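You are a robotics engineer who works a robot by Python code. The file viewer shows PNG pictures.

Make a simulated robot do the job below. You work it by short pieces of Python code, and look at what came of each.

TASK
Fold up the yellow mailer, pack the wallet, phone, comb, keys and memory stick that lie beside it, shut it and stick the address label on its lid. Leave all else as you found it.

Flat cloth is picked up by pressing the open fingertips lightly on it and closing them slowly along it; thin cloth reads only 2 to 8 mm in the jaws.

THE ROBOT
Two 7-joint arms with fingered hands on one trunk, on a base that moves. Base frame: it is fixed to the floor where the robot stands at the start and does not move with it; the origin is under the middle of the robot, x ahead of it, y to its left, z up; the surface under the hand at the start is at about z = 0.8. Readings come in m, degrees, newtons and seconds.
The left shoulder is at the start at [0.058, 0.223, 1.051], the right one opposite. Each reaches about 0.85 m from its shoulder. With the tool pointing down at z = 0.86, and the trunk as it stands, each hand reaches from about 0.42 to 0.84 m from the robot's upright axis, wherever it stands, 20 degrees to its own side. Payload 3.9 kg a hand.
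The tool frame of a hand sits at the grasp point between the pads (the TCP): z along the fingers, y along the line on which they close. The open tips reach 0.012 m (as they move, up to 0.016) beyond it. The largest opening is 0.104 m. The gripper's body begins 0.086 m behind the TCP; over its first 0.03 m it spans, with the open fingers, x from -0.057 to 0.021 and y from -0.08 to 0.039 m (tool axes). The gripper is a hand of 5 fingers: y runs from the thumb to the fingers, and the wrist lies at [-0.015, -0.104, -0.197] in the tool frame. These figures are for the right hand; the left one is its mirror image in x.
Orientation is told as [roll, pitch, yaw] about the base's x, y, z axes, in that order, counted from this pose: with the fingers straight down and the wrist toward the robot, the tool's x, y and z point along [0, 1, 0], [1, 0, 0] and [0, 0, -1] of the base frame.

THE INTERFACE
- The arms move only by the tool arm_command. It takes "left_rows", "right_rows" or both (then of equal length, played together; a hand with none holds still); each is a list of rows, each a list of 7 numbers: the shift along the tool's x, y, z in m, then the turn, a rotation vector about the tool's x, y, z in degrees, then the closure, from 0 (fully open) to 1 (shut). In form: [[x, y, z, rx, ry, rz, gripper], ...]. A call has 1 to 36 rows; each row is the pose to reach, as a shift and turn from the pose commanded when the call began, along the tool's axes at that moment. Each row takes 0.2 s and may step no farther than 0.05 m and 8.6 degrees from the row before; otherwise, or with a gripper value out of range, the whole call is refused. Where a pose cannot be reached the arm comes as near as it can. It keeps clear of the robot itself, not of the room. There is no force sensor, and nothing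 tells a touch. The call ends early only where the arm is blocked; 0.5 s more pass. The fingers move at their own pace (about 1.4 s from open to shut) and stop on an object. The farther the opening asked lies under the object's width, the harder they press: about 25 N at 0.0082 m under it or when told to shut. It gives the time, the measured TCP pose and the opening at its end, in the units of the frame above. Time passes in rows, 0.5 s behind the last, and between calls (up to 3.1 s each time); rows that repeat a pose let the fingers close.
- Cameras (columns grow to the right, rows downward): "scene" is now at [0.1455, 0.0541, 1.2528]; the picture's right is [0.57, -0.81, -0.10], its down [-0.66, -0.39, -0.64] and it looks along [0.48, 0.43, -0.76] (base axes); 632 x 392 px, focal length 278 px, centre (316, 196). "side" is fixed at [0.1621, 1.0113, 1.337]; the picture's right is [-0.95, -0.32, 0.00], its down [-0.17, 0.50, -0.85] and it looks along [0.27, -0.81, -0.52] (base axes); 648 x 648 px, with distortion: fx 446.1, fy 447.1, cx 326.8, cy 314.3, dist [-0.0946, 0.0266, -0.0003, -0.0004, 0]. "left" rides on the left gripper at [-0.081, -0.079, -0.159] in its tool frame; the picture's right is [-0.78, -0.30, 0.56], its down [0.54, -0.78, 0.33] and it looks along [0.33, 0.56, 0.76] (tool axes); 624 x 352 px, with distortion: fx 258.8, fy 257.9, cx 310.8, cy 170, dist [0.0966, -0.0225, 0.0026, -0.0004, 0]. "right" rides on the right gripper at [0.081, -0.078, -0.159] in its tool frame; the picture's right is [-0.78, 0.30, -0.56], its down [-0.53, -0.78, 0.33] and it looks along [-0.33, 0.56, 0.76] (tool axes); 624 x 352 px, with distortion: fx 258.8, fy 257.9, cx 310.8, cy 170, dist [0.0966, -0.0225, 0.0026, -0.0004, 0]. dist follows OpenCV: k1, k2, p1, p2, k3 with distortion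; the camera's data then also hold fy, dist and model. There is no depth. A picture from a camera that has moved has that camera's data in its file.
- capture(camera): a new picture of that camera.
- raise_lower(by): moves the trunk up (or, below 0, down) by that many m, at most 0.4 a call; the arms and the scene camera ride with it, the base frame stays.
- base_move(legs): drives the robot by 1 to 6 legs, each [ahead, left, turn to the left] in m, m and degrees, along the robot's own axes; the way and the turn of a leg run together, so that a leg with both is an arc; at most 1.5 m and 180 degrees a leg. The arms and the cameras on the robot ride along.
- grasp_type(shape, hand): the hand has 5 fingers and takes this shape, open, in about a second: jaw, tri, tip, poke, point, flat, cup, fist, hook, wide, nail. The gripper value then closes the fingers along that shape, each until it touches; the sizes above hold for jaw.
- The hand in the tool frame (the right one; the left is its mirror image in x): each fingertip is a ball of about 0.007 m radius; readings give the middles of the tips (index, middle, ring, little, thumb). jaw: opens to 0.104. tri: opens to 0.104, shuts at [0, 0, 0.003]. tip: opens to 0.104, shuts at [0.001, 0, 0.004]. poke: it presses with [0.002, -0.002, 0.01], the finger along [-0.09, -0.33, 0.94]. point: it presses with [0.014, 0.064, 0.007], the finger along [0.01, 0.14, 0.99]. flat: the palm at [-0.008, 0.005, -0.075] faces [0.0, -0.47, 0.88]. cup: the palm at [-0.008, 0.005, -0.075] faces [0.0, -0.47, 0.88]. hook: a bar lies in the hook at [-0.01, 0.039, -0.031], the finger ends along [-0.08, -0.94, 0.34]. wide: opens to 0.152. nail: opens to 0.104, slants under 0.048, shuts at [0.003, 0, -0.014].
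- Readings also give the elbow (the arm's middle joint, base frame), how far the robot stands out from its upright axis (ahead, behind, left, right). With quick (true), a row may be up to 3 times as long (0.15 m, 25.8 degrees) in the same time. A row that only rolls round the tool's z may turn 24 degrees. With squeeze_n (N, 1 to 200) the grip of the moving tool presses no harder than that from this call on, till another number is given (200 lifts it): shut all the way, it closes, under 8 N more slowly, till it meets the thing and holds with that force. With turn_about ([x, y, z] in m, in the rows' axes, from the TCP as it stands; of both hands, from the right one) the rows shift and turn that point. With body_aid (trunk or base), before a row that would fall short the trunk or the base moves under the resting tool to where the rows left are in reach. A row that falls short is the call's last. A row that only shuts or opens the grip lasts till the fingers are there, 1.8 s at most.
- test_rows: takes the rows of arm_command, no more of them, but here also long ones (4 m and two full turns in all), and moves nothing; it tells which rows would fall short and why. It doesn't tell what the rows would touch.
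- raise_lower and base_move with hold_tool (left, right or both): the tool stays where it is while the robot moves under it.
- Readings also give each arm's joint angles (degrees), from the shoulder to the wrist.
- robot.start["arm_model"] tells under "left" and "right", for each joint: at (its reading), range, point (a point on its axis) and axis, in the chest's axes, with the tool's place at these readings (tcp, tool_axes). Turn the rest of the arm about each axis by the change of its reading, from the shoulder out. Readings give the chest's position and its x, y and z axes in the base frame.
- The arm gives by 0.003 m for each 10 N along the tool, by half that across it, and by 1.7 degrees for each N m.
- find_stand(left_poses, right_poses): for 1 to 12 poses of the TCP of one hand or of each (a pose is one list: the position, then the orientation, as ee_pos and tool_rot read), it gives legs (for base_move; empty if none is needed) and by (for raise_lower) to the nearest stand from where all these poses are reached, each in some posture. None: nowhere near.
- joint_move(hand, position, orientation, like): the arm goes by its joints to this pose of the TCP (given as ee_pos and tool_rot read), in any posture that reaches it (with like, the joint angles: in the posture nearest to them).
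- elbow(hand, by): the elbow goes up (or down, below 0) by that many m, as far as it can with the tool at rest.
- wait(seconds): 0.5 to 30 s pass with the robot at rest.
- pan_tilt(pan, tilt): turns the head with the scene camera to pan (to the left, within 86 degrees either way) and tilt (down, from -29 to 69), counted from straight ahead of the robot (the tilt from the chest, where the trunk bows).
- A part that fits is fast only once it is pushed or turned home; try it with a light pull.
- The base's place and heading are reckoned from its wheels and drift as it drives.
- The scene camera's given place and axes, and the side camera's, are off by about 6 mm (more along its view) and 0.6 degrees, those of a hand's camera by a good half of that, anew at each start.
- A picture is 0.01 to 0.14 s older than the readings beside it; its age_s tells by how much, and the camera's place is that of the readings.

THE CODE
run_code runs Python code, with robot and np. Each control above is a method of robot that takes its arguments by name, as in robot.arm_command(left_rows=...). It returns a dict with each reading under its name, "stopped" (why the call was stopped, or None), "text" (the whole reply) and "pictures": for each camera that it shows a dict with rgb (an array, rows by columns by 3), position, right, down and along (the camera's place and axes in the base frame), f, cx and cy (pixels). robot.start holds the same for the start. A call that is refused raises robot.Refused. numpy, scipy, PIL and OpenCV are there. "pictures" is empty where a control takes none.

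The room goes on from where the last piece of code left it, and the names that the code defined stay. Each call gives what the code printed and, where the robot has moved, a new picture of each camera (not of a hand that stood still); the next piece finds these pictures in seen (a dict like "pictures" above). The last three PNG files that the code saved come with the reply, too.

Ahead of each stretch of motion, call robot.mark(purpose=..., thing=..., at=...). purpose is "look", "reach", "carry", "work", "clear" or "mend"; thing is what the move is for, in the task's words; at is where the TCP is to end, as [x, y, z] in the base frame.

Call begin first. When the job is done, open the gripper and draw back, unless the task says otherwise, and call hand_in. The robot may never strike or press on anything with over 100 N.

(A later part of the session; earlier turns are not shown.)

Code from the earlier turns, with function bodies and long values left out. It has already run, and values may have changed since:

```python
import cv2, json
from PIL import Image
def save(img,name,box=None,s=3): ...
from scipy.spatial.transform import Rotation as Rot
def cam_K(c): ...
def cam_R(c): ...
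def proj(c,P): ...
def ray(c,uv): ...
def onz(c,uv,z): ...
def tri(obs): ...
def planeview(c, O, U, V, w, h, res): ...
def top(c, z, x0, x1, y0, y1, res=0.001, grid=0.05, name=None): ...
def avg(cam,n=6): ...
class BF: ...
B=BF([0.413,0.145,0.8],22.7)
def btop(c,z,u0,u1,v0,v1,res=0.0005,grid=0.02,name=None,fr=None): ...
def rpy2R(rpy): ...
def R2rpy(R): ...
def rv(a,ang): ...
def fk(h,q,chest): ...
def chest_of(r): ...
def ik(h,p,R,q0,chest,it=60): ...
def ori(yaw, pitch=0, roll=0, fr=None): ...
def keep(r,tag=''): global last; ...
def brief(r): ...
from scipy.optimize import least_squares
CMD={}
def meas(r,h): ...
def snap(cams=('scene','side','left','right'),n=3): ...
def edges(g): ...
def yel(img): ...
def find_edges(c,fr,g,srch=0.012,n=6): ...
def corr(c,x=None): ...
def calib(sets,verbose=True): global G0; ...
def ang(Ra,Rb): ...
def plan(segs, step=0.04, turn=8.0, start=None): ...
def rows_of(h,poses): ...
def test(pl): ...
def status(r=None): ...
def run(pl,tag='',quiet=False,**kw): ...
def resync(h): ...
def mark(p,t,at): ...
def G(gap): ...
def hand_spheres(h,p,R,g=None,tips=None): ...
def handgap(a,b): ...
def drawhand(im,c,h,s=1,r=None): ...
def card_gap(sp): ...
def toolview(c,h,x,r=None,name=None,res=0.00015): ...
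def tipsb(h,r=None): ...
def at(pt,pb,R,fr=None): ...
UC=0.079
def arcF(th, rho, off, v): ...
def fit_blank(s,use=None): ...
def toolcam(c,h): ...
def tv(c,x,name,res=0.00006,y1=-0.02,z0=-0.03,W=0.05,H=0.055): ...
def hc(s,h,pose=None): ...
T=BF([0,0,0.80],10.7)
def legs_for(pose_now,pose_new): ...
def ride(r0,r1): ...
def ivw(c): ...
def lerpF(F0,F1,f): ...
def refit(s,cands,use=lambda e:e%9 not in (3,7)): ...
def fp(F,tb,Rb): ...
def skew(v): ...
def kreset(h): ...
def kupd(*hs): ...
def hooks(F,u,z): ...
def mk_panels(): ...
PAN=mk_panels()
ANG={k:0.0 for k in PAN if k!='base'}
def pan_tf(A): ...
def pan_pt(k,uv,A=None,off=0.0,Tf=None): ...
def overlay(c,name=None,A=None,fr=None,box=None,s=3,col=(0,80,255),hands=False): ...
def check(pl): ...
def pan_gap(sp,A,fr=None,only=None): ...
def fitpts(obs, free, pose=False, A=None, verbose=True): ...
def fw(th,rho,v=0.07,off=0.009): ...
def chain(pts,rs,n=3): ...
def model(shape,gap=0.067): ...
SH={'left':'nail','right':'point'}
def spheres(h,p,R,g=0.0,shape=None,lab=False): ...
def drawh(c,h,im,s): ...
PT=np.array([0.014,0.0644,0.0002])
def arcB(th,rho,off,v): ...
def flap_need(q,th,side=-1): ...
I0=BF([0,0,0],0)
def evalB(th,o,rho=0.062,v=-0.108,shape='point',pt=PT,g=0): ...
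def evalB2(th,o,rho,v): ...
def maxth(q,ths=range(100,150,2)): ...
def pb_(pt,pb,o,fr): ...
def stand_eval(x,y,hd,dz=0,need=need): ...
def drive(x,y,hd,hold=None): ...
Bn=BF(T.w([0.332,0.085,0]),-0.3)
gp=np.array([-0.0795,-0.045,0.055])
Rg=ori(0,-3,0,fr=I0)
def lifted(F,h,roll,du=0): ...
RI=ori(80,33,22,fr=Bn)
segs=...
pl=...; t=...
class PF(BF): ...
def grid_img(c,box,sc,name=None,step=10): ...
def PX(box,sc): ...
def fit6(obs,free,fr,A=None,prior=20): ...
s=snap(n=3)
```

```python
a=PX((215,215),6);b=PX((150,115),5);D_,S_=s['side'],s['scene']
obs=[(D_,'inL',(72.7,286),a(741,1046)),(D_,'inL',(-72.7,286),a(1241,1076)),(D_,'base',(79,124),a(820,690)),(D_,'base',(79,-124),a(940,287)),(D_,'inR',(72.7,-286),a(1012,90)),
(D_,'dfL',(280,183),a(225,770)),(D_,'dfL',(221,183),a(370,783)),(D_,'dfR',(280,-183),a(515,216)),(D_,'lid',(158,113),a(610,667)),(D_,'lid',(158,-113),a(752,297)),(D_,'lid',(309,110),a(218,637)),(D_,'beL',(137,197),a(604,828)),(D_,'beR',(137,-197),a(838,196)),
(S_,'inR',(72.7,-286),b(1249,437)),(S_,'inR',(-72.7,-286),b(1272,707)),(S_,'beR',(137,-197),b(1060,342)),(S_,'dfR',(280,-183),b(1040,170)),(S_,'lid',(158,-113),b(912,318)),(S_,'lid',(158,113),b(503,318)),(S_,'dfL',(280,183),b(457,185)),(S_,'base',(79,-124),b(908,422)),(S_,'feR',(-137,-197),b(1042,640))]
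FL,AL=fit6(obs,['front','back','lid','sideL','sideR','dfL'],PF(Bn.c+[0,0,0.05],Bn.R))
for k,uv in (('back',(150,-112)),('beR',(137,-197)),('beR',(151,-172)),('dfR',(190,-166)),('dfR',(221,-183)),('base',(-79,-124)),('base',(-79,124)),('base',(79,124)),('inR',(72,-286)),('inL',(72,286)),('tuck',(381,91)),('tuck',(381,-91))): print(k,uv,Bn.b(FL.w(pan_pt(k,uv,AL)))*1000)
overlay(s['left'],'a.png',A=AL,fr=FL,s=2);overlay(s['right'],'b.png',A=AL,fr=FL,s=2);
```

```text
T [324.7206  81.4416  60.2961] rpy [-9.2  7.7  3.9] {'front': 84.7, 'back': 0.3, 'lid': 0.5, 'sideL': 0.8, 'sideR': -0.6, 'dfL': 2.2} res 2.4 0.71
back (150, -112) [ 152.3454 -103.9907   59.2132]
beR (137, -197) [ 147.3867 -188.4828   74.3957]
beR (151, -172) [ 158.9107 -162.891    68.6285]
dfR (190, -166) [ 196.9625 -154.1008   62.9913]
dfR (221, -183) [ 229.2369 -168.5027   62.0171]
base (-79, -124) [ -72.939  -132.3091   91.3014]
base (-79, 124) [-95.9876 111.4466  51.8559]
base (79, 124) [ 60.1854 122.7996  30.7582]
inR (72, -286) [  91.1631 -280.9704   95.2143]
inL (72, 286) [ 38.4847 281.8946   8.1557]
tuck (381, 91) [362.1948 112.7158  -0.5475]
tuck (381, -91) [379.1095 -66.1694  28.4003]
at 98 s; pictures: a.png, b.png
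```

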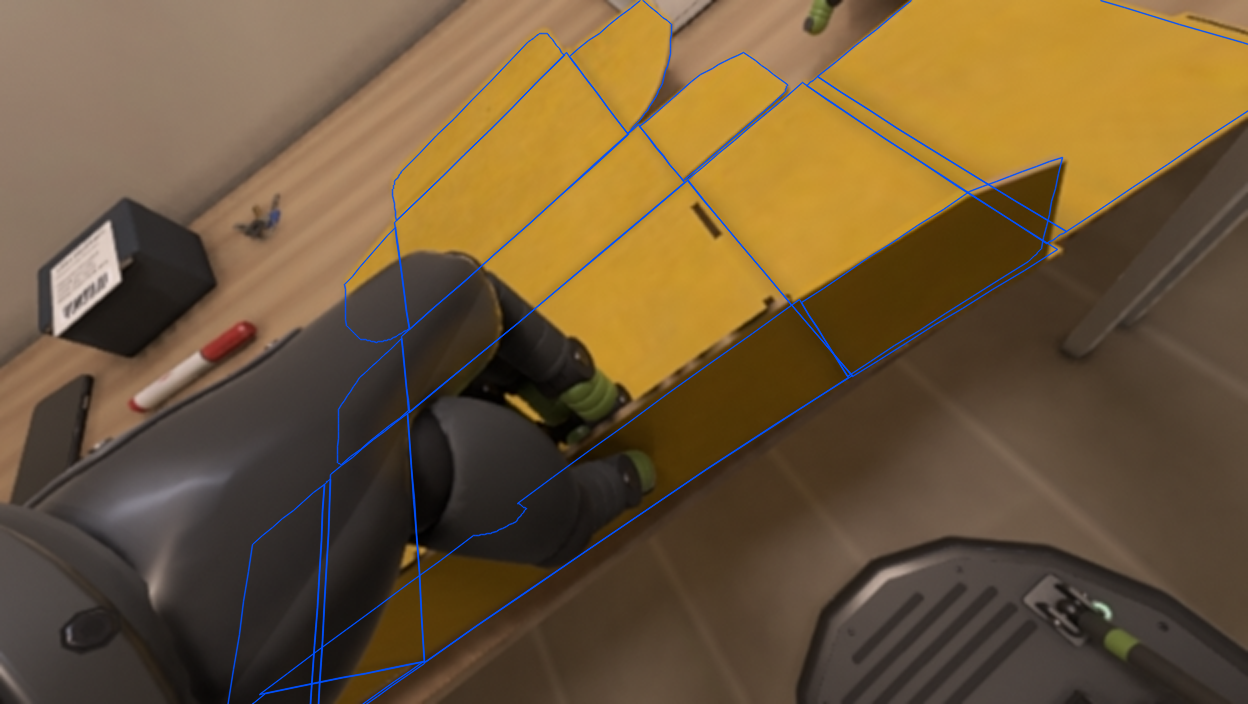

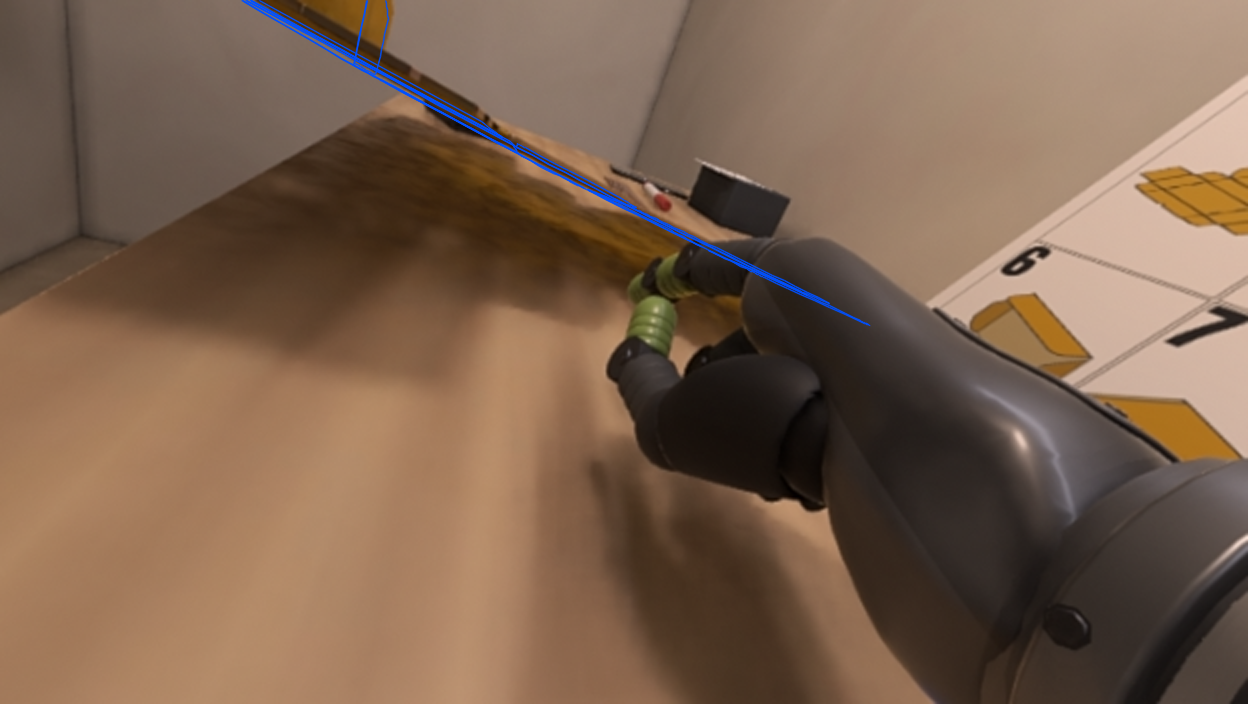

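```python
def settle(q0,alpha):
    # base pitched up by alpha about the front crease; find wall angle resting on the finger
    Rp=rv([0,1,0],alpha);q=q0.copy();q[:,:3]=(q0[:,:3]-[-UC,0,0])@Rp.T+[-UC,0,0]
    for th in np.arange(-10,80,0.5):
        t=np.radians(th);du=(q[:,0]-UC)*1000;z=q[:,2]*1000-0.8;r=q[:,3]*1000+0.8;rho=du*np.cos(t)+z*np.sin(t);n=-du*np.sin(t)+z*np.cos(t)
        ex=np.maximum(0,-q[:,1]*1000-np.where(rho<78,122,113));m=ex<r
        if np.max(n[m]+np.sqrt(r[m]**2-ex[m]**2))<=0: break
    e,d,_=flap_need(q,th);return th,round(e),round(d)
for o in ((80,33,22),(88,33,15),(88,38,10),(85,35,25)):
  for tip in ((0.150,-0.102,0.040),(0.162,-0.100,0.040),(0.162,-0.100,0.050),(0.172,-0.098,0.050)):
    R=ori(*o,fr=I0);q=spheres('right',np.array(tip)-R@PT,R,0,'point')
    print(o,tip,'low',round((q[:,2]-q[:,3]).min()*1000),[settle(q,a) for a in (14,10,6,3,0)],np.round((tip+R@(np.array([-0.015,-0.104,-0.197])-PT))*1000))
```

```text
(80, 33, 22) (0.15, -0.102, 0.04) low 13 [(np.float64(1.0), 0, 35), (np.float64(12.5), 0, 31), (np.float64(23.5), 0, 29), (np.float64(31.5), 0, 26), (np.float64(39.0), 0, 20)] [ 208. -351.   93.]
(80, 33, 22) (0.162, -0.1, 0.04) low 13 [(np.float64(0.5), 0, 32), (np.float64(11.0), 0, 29), (np.float64(21.0), 0, 27), (np.float64(28.5), 0, 24), (np.float64(35.5), 0, 21)] [ 220. -349.   93.]
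(80, 33, 22) (0.162, -0.1, 0.05) low 23 [(np.float64(6.0), 0, 30), (np.float64(16.0), 0, 29), (np.float64(26.0), 0, 24), (np.float64(33.0), 0, 22), (np.float64(39.5), 0, 20)] [ 220. -349.  103.]
(80, 33, 22) (0.172, -0.098, 0.05) low 23 [(np.float64(4.5), 0, 33), (np.float64(14.5), 0, 28), (np.float64(24.0), 0, 24), (np.float64(30.5), 0, 23), (np.float64(37.0), 0, 20)] [ 230. -347.  103.]
(88, 33, 15) (0.15, -0.102, 0.04) low 19 [(np.float64(2.0), 0, 37), (np.float64(13.5), 0, 33), (np.float64(24.5), 0, 30), (np.float64(32.0), 0, 29), (np.float64(39.5), 0, 24)] [ 221. -345.  102.]
(88, 33, 15) (0.162, -0.1, 0.04) low 19 [(np.float64(1.0), 0, 37), (np.float64(11.5), 0, 34), (np.float64(22.0), 0, 29), (np.float64(29.0), 0, 28), (np.float64(36.0), 0, 25)] [ 233. -343.  102.]
(88, 33, 15) (0.162, -0.1, 0.05) low 29 [(np.float64(6.5), 0, 35), (np.float64(17.0), 0, 30), (np.float64(27.0), 0, 25), (np.float64(33.5), 0, 25), (np.float64(40.0), 0, 23)] [ 233. -343.  112.]
(88, 33, 15) (0.172, -0.098, 0.05) low 29 [(np.float64(5.5), 0, 34), (np.float64(15.0), 0, 34), (np.float64(24.5), 0, 28), (np.float64(31.0), 0, 28), (np.float64(37.5), 0, 23)] [ 243. -341.  112.]
(88, 38, 10) (0.15, -0.102, 0.04) low 12 [(np.float64(0.5), 0, 37), (np.float64(12.5), 0, 36), (np.float64(24.0), 0, 29), (np.float64(32.0), 0, 26), (np.float64(39.5), 0, 22)] [ 204. -353.   85.]
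(88, 38, 10) (0.162, -0.1, 0.04) low 12 [(np.float64(0.0), 0, 34), (np.float64(11.0), 0, 30), (np.float64(21.0), 0, 30), (np.float64(28.5), 0, 27), (np.float64(35.5), 0, 26)] [ 216. -351.   85.]
(88, 38, 10) (0.162, -0.1, 0.05) low 22 [(np.float64(6.0), 0, 31), (np.float64(16.5), 0, 28), (np.float64(26.0), 0, 29), (np.float64(33.0), 0, 27), (np.float64(40.0), 0, 22)] [ 216. -351.   95.]
(88, 38, 10) (0.172, -0.098, 0.05) low 22 [(np.float64(5.0), 0, 30), (np.float64(14.5), 0, 30), (np.float64(24.0), 0, 27), (np.float64(31.0), 0, 24), (np.float64(37.5), 0, 22)] [ 226. -349.   95.]
(85, 35, 25) (0.15, -0.102, 0.04) low 8 [(np.float64(0.0), 0, 33), (np.float64(11.5), 0, 28), (np.float64(22.5), 0, 25), (np.float64(30.5), 0, 18), (np.float64(38.0), 0, 14)] [ 239. -344.   80.]
(85, 35, 25) (0.162, -0.1, 0.04) low 8 [(np.float64(-0.5), 0, 30), (np.float64(10.0), 0, 26), (np.float64(20.0), 0, 23), (np.float64(27.5), 0, 18), (np.float64(34.0), 0, 19)] [ 251. -342.   80.]
(85, 35, 25) (0.162, -0.1, 0.05) low 18 [(np.float64(5.0), 0, 27), (np.float64(15.0), 0, 24), (np.float64(25.0), 0, 19), (np.float64(32.0), 0, 16), (np.float64(38.5), 0, 13)] [ 251. -342.   90.]
(85, 35, 25) (0.172, -0.098, 0.05) low 18 [(np.float64(4.0), 0, 26), (np.float64(13.5), 0, 24), (np.float64(23.0), 0, 18), (np.float64(29.5), 0, 17), (np.float64(36.0), 0, 13)] [ 261. -340.   90.]
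at 98 s; pictures: none, as the robot has not moved
```

```python
# crease point under the pinch, in the left tool frame
pl_,Rl_=CMD['left'][:2];ck=Rl_.T@(FL.w([-UC,-0.045,0])-pl_);print(ck)
dy=-4.2
Rup=rv([0,0,1],dy)@Rl_;pup=Bn.w([-UC+0.002,-0.042,0.078])-Rup@ck
Rdn=rv([0,0,1],dy)@Bn.R@Rg;pdn=Bn.w([-UC,-0.045,0.0005])-Rdn@ck;print(Bn.b(pup),Bn.b(pdn))
RI=ori(80,33,22,fr=Bn)
mark('work','yellow mailer back wall',at(PT,[0.154,-0.102,0.04],RI,Bn))
segs=[dict(left=(pup,Rup),right=(at(PT,[0.162,-0.20,0.042],RI,Bn),RI),n=2),dict(right=(at(PT,[0.154,-0.102,0.04],RI,Bn),RI),n=4),dict(left=(pdn,Rdn),n=5)]
pl=plan(segs);t=test(pl);check(pl);print(min(card_gap(spheres('right',*q)) for q in pl['right']))
if 'short' not in t['text']:
    run(pl,'finger under');print(tipsb('right')[0])
    s=snap(n=3);grid_img(s['side'],(215,195,455,405),6,'a.png');grid_img(s['scene'],(150,105,440,275),5,'b.png');
```

```text
[ 0.0023 -0.0018  0.058 ]
[-0.0714 -0.0326  0.135 ] [-0.0743 -0.0476  0.0583]
TEST 11 every row is in reach
left fingertips at the last pose, as now bent (base frame): [[0.238, 0.093, 0.855], [0.239, 0.109, 0.856], [0.239, 0.126, 0.859], [0.24, 0.14, 0.872], [0.225, 0.099, 0.856]]
right fingertips at the last pose, as now bent (base frame): [[0.463, 0.041, 0.84], [0.492, -0.048, 0.84], [0.507, -0.052, 0.838], [0.519, -0.053, 0.837], [0.462, -0.001, 0.845]]
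min hand gap 0.189 at row 10
0.07035063962812756
t 100.4 rows 11
  left box [-89.6 -35.5  58.6] err mm [ 0.1 -1.   0.3] rot err 0.4 gap 0.0000 q [17.3, 20.4, -54.9, 123.6, 5.9, -87.7, 38.2]
  right box [ 147.4 -134.2    0.9] err mm [ 0.6 -2.   0.2] rot err 0.3 gap 0.0002 q [38.9, 21.8, -28.4, 34.2, 113.0, -77.4, -89.6]
[141.5644 -83.1106  40.097 ]
at 100 s; pictures: scene, right, left, side, a.png, b.png
```

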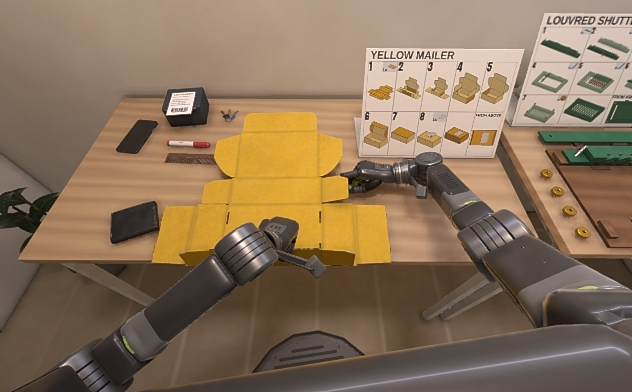

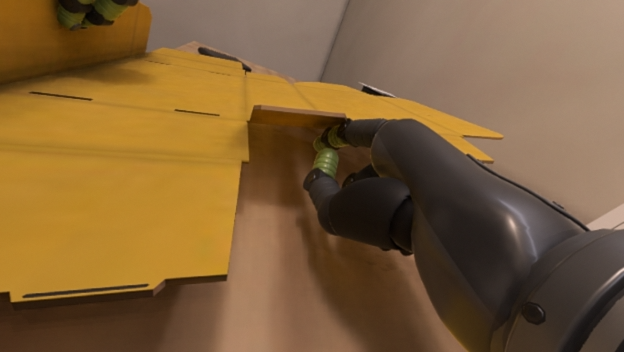

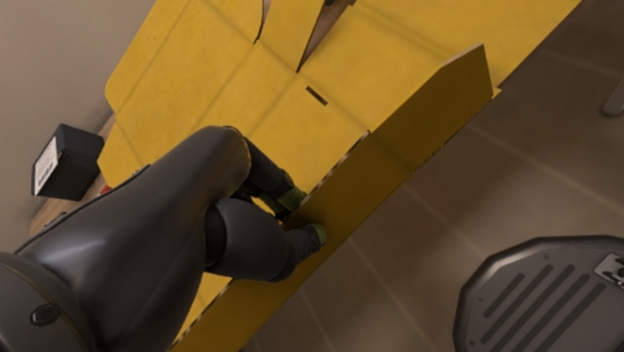

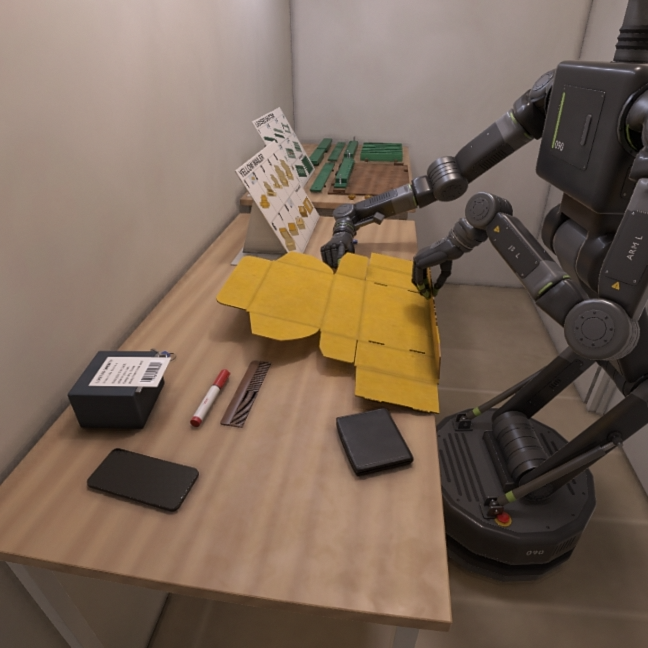

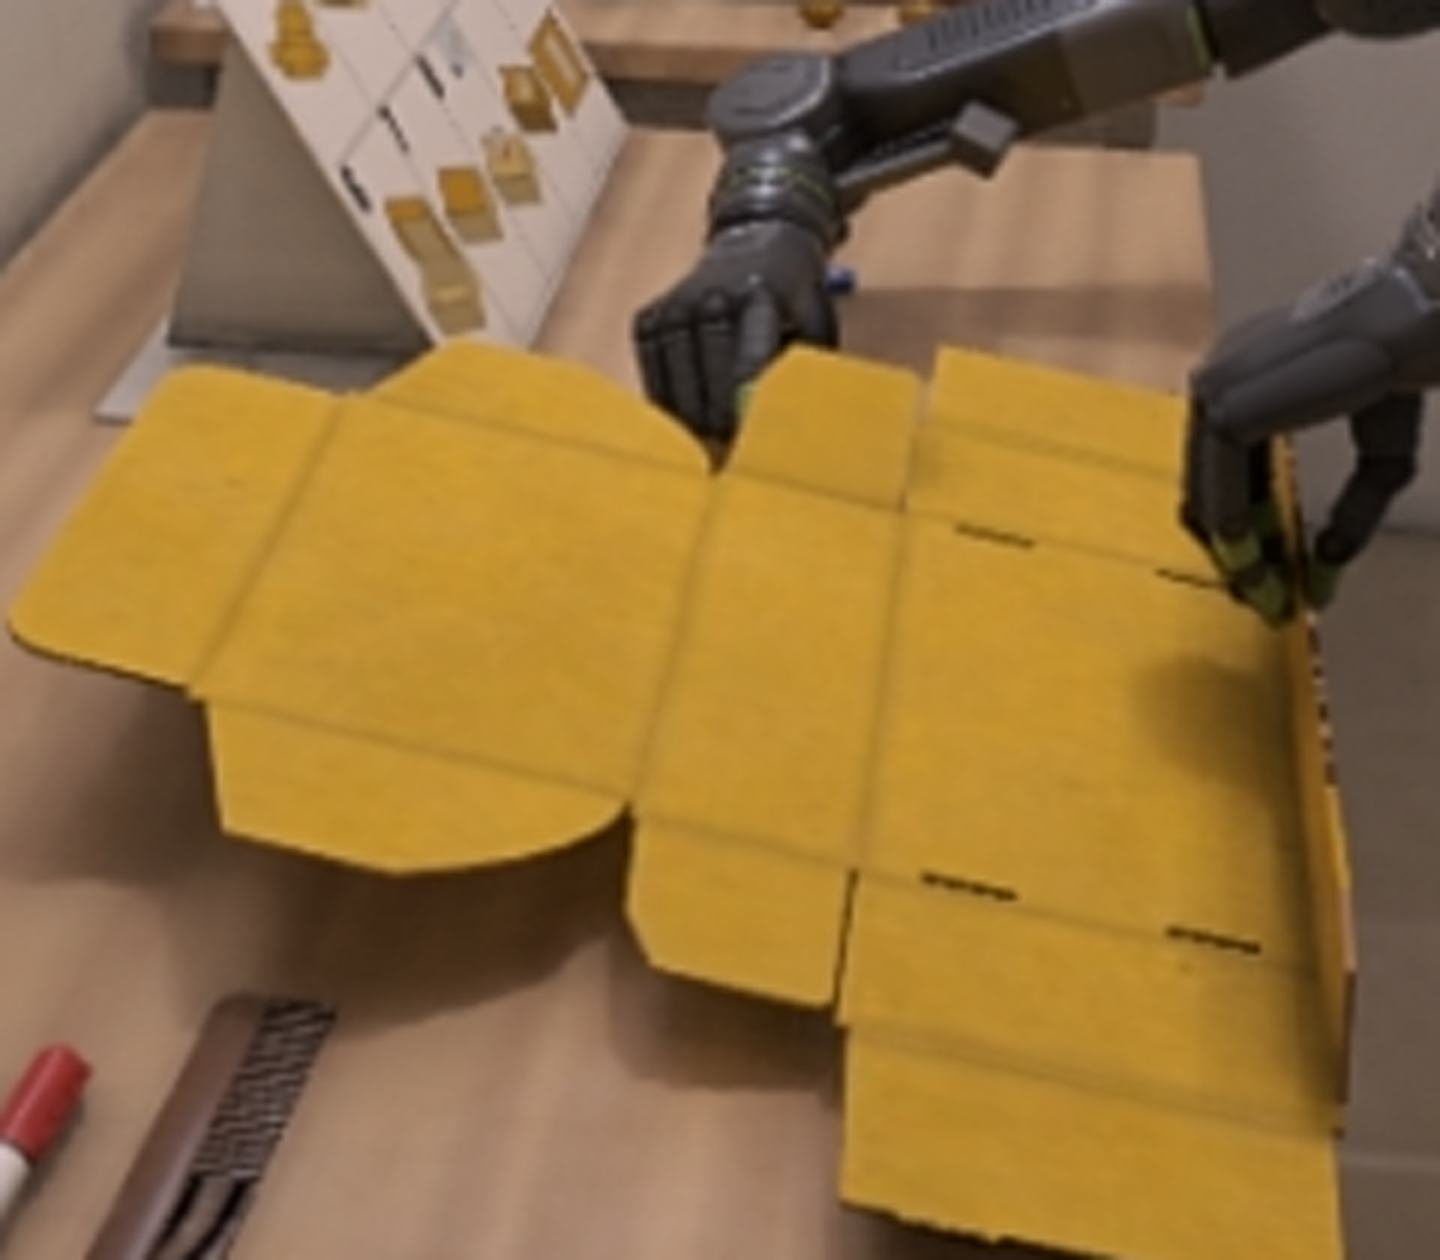

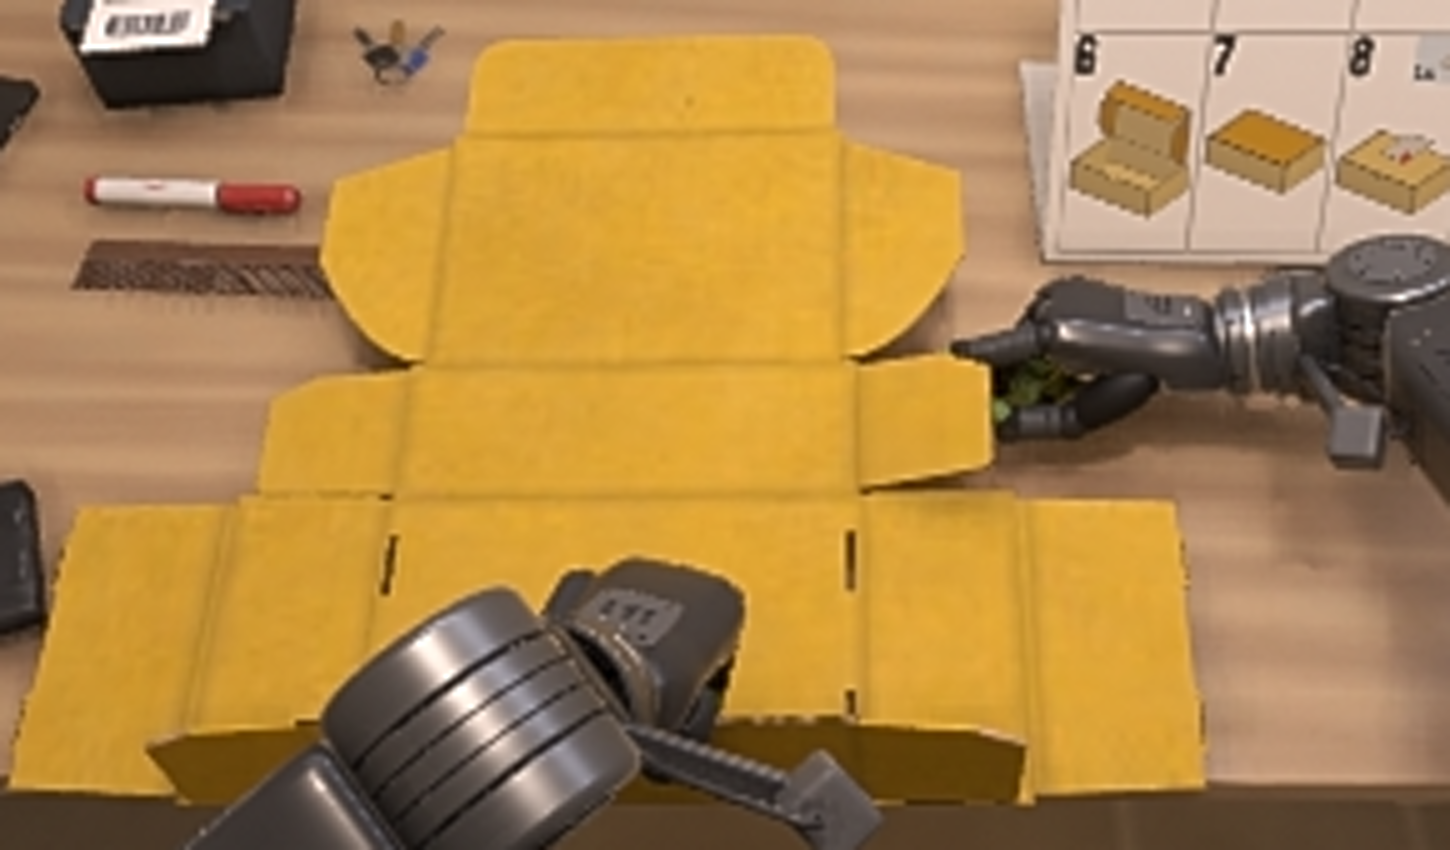

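```python
a=PX((215,195),6);b=PX((150,105),5);D_,S_=s['side'],s['scene']
obs=[(D_,'inL',(72.7,286),a(841,1198)),(D_,'base',(79,124),a(855,870)),(D_,'base',(79,-124),a(905,512)),(D_,'inR',(72.7,-286),a(938,347)),
(D_,'dfL',(280,183),a(224,828)),(D_,'dfL',(221,183),a(395,872)),(D_,'dfR',(280,-183),a(452,340)),(D_,'lid',(158,113),a(632,800)),(D_,'lid',(158,-113),a(712,472)),(D_,'lid',(309,110),a(190,685)),(D_,'beL',(137,197),a(650,962)),(D_,'beR',(137,-197),a(793,344)),
(S_,'inR',(72.7,-286),b(1176,503)),(S_,'inR',(-72.7,-286),b(1206,789)),(S_,'beR',(137,-197),b(990,365)),(S_,'dfR',(280,-183),b(960,171)),(S_,'lid',(158,-113),b(845,359)),(S_,'lid',(158,113),b(425,362)),(S_,'dfL',(280,183),b(333,184)),(S_,'base',(79,-124),b(862,492)),(S_,'feR',(-137,-197),b(1026,745)),(S_,'inL',(72.7,286),b(79,507)),(S_,'inL',(-72.7,286),b(10,788)),(S_,'feL',(-137,197),b(146,744))]
FL,AL=fit6(obs,['front','back','lid','sideL','sideR','dfR','beR'],PF(Bn.c+[0,0,0.02],rv([0,0,1],10)))
def flat_of(FL):
    c=FL.w([-UC,0,0]);yaw=np.degrees(np.arctan2(-FL.R[0,1],FL.R[1,1]));F=BF([0,0,0],yaw);p=c+F.R@[UC,0,0];return BF([p[0],p[1],T.c[2]],yaw)
Bf=flat_of(FL);print(T.b(Bf.c),Bf.yaw)
for k,uv in (('back',(150,-112)),('beR',(137,-197)),('beR',(151,-172)),('dfR',(190,-166)),('dfR',(221,-183)),('base',(-79,-124)),('base',(-79,124)),('base',(79,124)),('inL',(72,286)),('inL',(-72,286))): print(k,uv,Bf.b(FL.w(pan_pt(k,uv,AL)))*1000,T.b(FL.w(pan_pt(k,uv,AL)))*1000)
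p,R=CMD['right'][:2];print('tip',Bf.b(p+R@PT)*1000, 'in blank',FL.b(p+R@PT)*1000)
overlay(s['right'],'b.png',A=AL,fr=FL,s=2);
```

```text
T [324.3822  97.1421  16.9677] rpy [-1.9 -9.2 11.2] {'front': 102.2, 'back': 2.3, 'lid': -0.6, 'sideL': 2.4, 'sideR': -1.1, 'dfR': -2.1, 'beR': 21.4} res 2.0 0.69
[0.3254 0.0967 0.    ] 10.93020905676462
back (150, -112) [ 146.405  -110.619    48.2049] [472.2568 -13.2996  48.2049]
beR (137, -197) [ 128.222  -189.6362   74.9766] [454.3914 -92.3892  74.9766]
beR (151, -172) [ 143.7556 -166.5654   68.0883] [469.8322 -69.2563  68.0883]
dfR (190, -166) [ 186.039  -164.3665   55.6859] [512.1064 -66.8874  55.6859]
dfR (221, -183) [ 216.5987 -181.1738   61.484 ] [542.7334 -83.5718  61.484 ]
base (-79, -124) [ -79.1204 -123.909     9.1   ] [246.7866 -27.4956   9.1   ]
base (-79, 124) [-79.1204 123.9575   0.9645] [245.7907 220.3689   0.9645]
base (79, 124) [ 76.8304 124.7896  26.3152] [401.7369 221.8275  26.3152]
inL (72, 286) [ 68.812  286.7419  26.6986] [393.0679 383.7463  26.6986]
inL (-72, 286) [-73.3204 285.9836   3.5942] [250.9397 382.4169   3.5942]
tip [ 137.731  -141.7953   40.    ] in blank [ 139.9025 -142.8904   -4.1583]
at 100 s; pictures: b.png
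```

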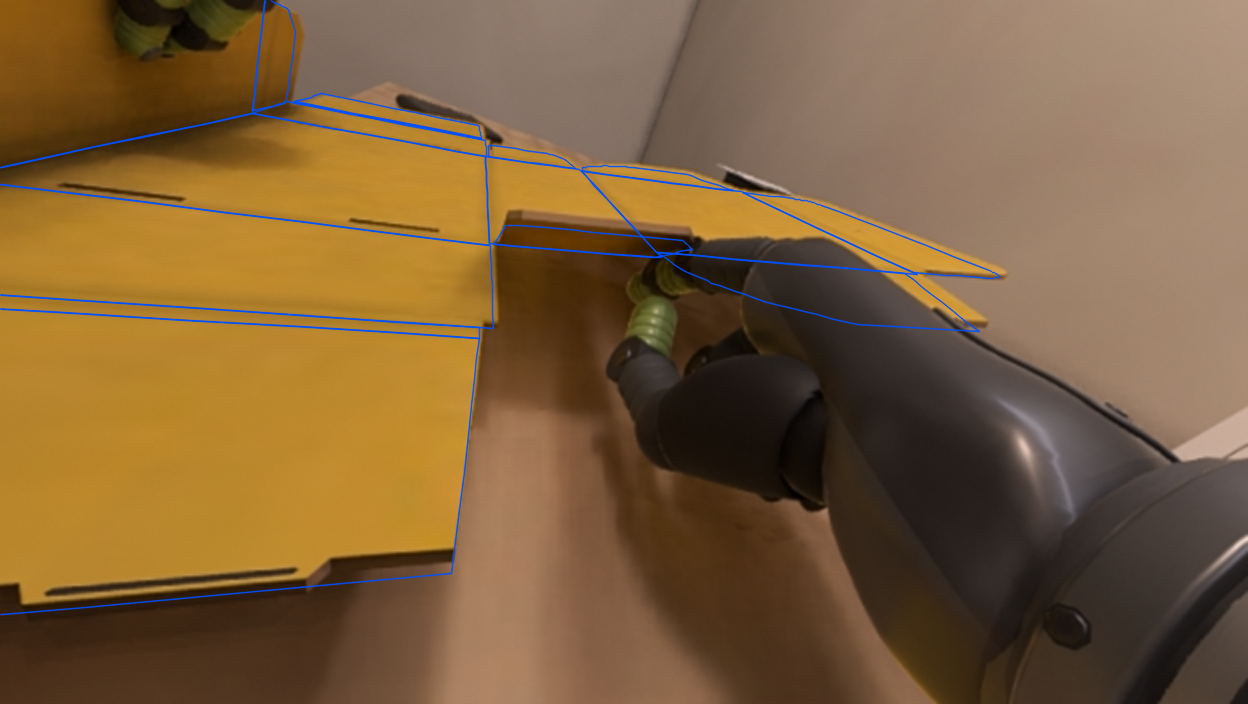

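```python
mark('mend','yellow mailer back wall',Bn.w([-0.075,-0.04,0.16]))
def lhand(roll,dy,h,du=0.0,dv=0.0):
    R=rv([0,0,1],dy)@Bn.R@rv([1,0,0],-roll)@Rg;return (Bn.w([-UC+du,-0.045+dv,h])-R@ck,R)
segs=[dict(left=lhand(7,-4.2,0.035,0.0,-0.004),n=2),dict(left=lhand(16,-5,0.105,0.003,-0.008),n=3),dict(left=lhand(16,-12,0.105,0.003,-0.008),n=2)]
pl=plan(segs);t=test(pl);check(pl)
if 'short' not in t['text']:
    run(pl,'relift')
    s=snap(n=3);grid_img(s['side'],(215,195,455,405),6,'a.png');grid_img(s['scene'],(150,105,440,275),5,'b.png');
```

```text
TEST 7 every row is in reach
left fingertips at the last pose, as now bent (base frame): [[0.245, 0.102, 0.958], [0.246, 0.115, 0.956], [0.246, 0.132, 0.955], [0.252, 0.148, 0.963], [0.233, 0.107, 0.96]]
min hand gap 0.194 at row 0
t 102.9 rows 7
  left box [-85.4 -27.1 162.1] err mm [-1.5  0.1  0.9] rot err 0.3 gap 0.0000 q [25.0, 23.0, -38.6, 130.3, 38.1, -91.6, 33.9]
  right box [ 147.4 -133.9    1. ] err mm [ 0.7 -1.8  0.3] rot err 0.1 gap 0.0960 q [38.8, 21.9, -28.4, 34.5, 113.0, -77.3, -89.6]
at 103 s; pictures: scene, right, left, side, a.png, b.png
```

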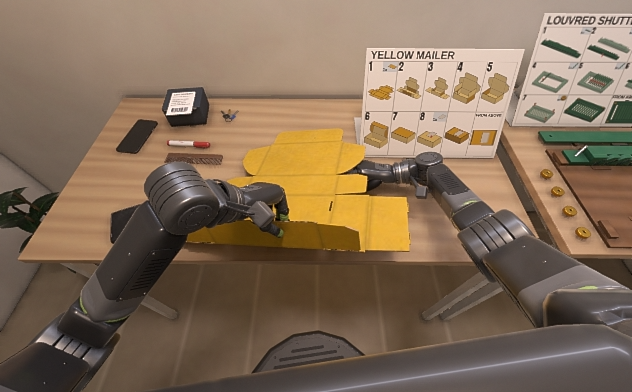

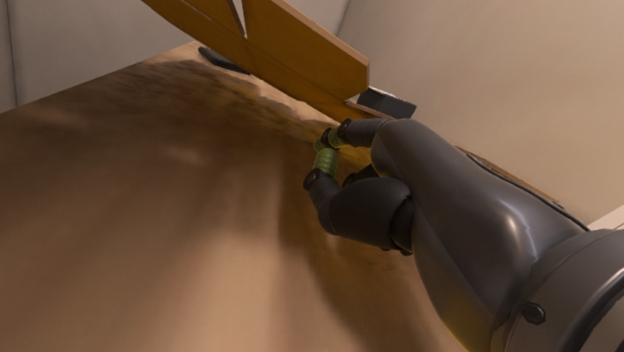

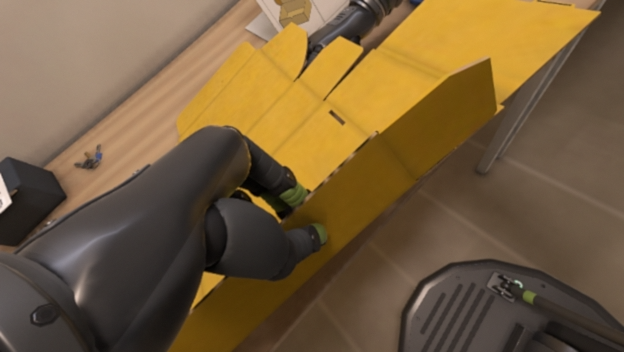

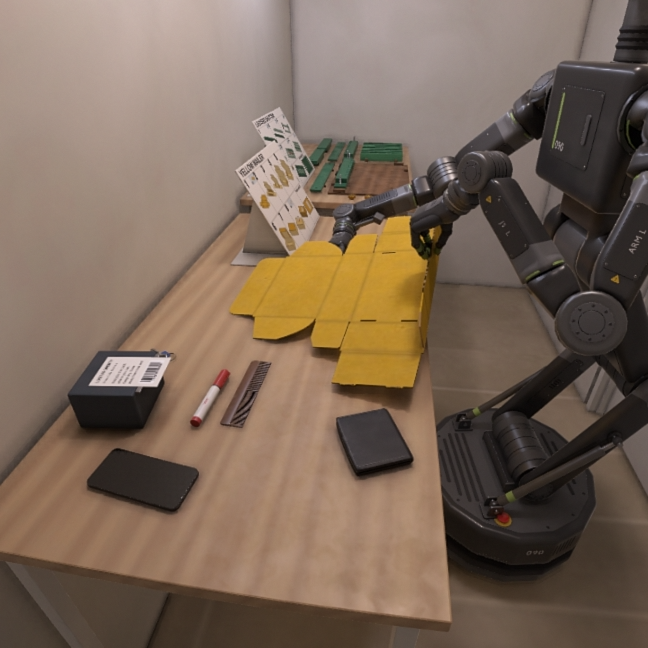

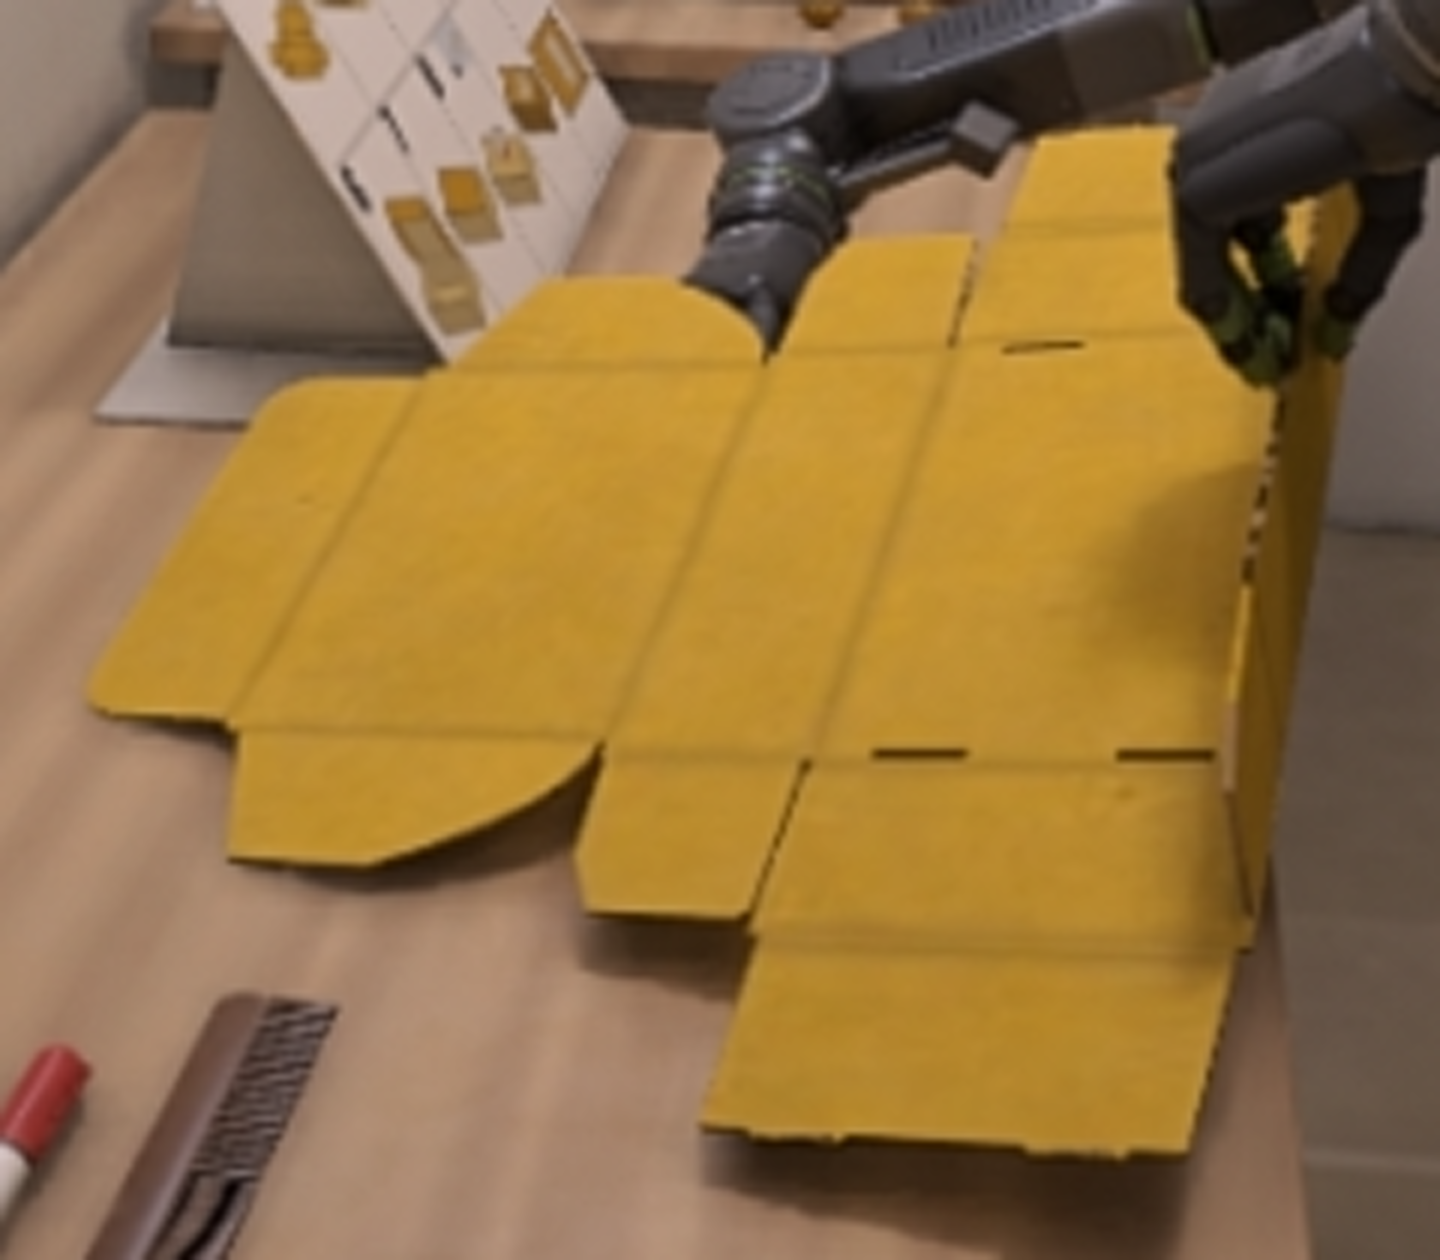

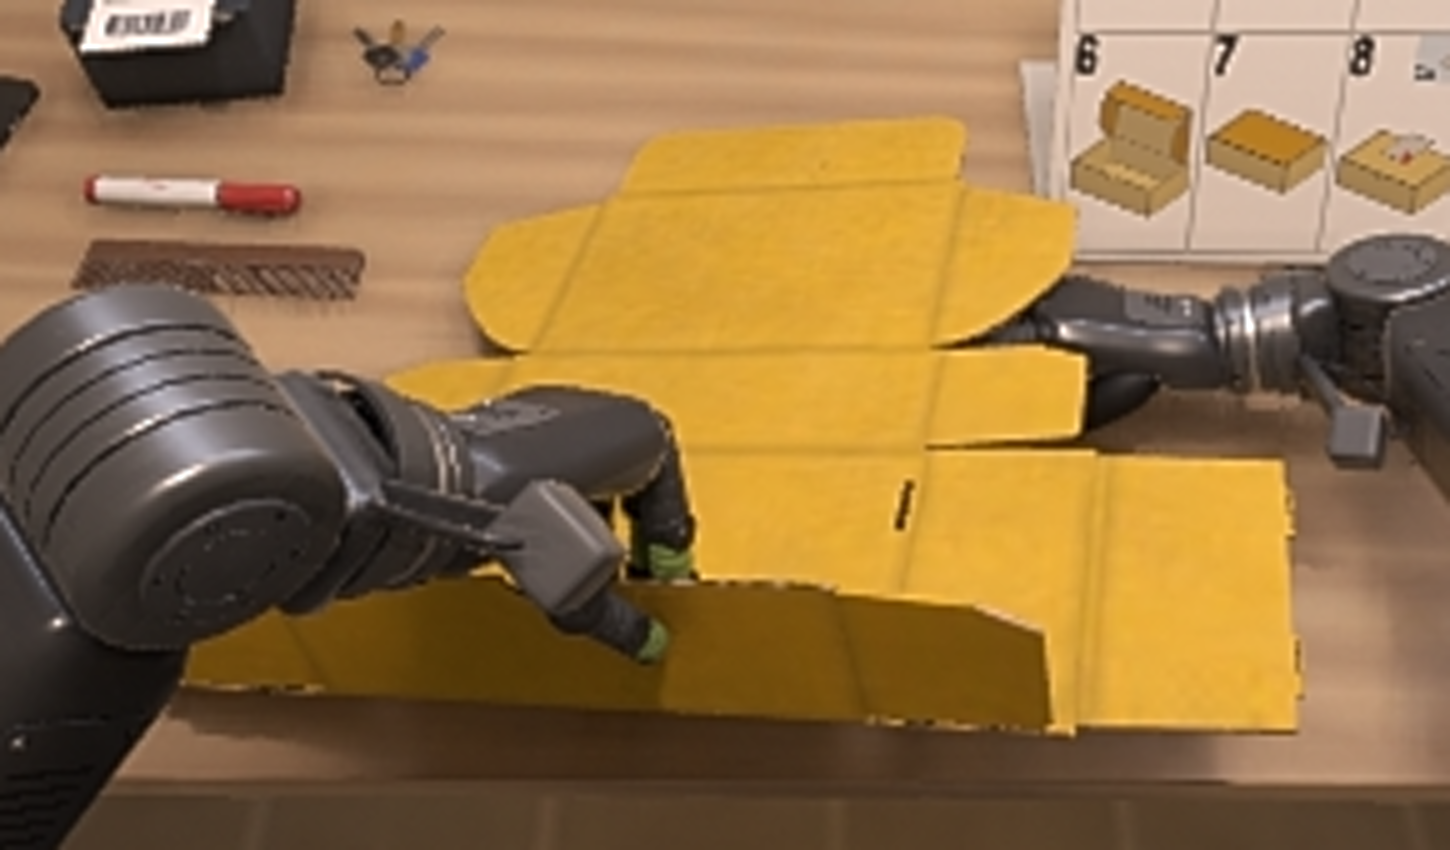

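```python
s=snap()
for k in ['side','scene']:
    print(k,s[k]['rgb'].shape)
save('a.png',cv2.resize(s['side']['rgb'][150:500,250:648],None,fx=3,fy=3,interpolation=cv2.INTER_CUBIC)) if False else None
print({k:(v[0],v[1],v[2],v[3]) for k,v in PAN.items()}); print(ANG)
Image.fromarray(cv2.resize(s['side']['rgb'],None,fx=2,fy=2,interpolation=cv2.INTER_CUBIC)).save('a.png')
Image.fromarray(cv2.resize(s['scene']['rgb'],None,fx=2.4,fy=2.4,interpolation=cv2.INTER_CUBIC)).save('b.png')
Image.fromarray(np.vstack([cv2.resize(s[k]['rgb'],None,fx=2,fy=2,interpolation=cv2.INTER_CUBIC) for k in ['left','right']])).save('c.png')
status()
```

```text
side (648, 648, 3)
scene (392, 632, 3)
{'base': (None, None, None, [(-79, -124), (79, -124), (79, 124), (-79, 124)]), 'front': ('base', (-79, 0), (0, 1), [(-79, -122.5), (-79, 122.5), (-156, 122.5), (-156, 10.5), (-149, 8), (-145.5, 0), (-149, -8), (-156, -10.5), (-156, -122.5)]), 'back': ('base', (79, 0), (0, -1), [(79, -122), (157, -122), (157, 122), (79, 122)]), 'lid': ('back', (157, 0), (0, -1), [(157, -113), (309, -113), (309, 113), (157, 113)]), 'tuck': ('lid', (309, 0), (0, -1), [(309, -110), (362, -109.5), (375, -104), (381, -91), (381, 91), (375, 104), (362, 109.5), (309, 110)]), 'feL': ('front', (0, 122.5), (1, 0), [(-81, 122.5), (-82, 193), (-86, 197), (-137, 197), (-151, 172), (-154, 122.5)]), 'beL': ('back', (0, 122), (1, 0), [(81, 122), (82, 193), (86, 197), (137, 197), (151, 172), (154, 122)]), 'dfL': ('lid', (0, 113), (1, 0), [(158, 113), (162, 133), (172, 149), (190, 166), (221, 183), (280, 183), (301, 113)]), 'sideL': ('base', (0, 124), (1, 0), [(-79.5, 124), (79.5, 124), (79.5, 202.5), (-79.5, 202.5)]), 'stripL': ('sideL', (0, 202.5), (1, 0), [(-75.5, 202.5), (75.5, 202.5), (75.5, 209), (-75.5, 209)]), 'inL': ('stripL',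 (0, 209), (1, 0), [(-75.5, 209), (75.5, 209), (72.7, 286), (-72.7, 286)]), 'feR': ('front', (0, -122.5), (-1, 0), [(-81, -122.5), (-82, -193), (-86, -197), (-137, -197), (-151, -172), (-154, -122.5)]), 'beR': ('back', (0, -122), (-1, 0), [(81, -122), (82, -193), (86, -197), (137, -197), (151, -172), (154, -122)]), 'dfR': ('lid', (0, -113), (-1, 0), [(158, -113), (162, -133), (172, -149), (190, -166), (221, -183), (280, -183), (301, -113)]), 'sideR': ('base', (0, -124), (-1, 0), [(-79.5, -124), (79.5, -124), (79.5, -202.5), (-79.5, -202.5)]), 'stripR': ('sideR', (0, -202.5), (-1, 0), [(-75.5, -202.5), (75.5, -202.5), (75.5, -209), (-75.5, -209)]), 'inR': ('stripR', (0, -209), (-1, 0), [(-75.5, -209), (75.5, -209), (72.7, -286), (-72.7, -286)])}
{'front': 90.5, 'back': 0.0, 'lid': 0.0, 'tuck': 0.0, 'feL': 0.0, 'beL': 0.0, 'dfL': 0.0, 'sideL': 0.0, 'stripL': 0.0, 'inL': 0.0, 'feR': 0.0, 'beR': 0.0, 'dfR': 0.0, 'sideR': 0.0, 'stripR': 0.0, 'inR': 0.0}
  left box [-85.4 -27.1 162.1] err mm [-1.5  0.1  0.9] rot err 0.3 gap 0.0000 q [25.0, 23.0, -38.6, 130.3, 38.1, -91.6, 33.9]
  right box [ 147.4 -133.9    1. ] err mm [ 0.7 -1.8  0.3] rot err 0.1 gap 0.0960 q [38.8, 21.9, -28.4, 34.5, 113.0, -77.3, -89.6]
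at 103 s; pictures: a.png, b.png, c.png
```

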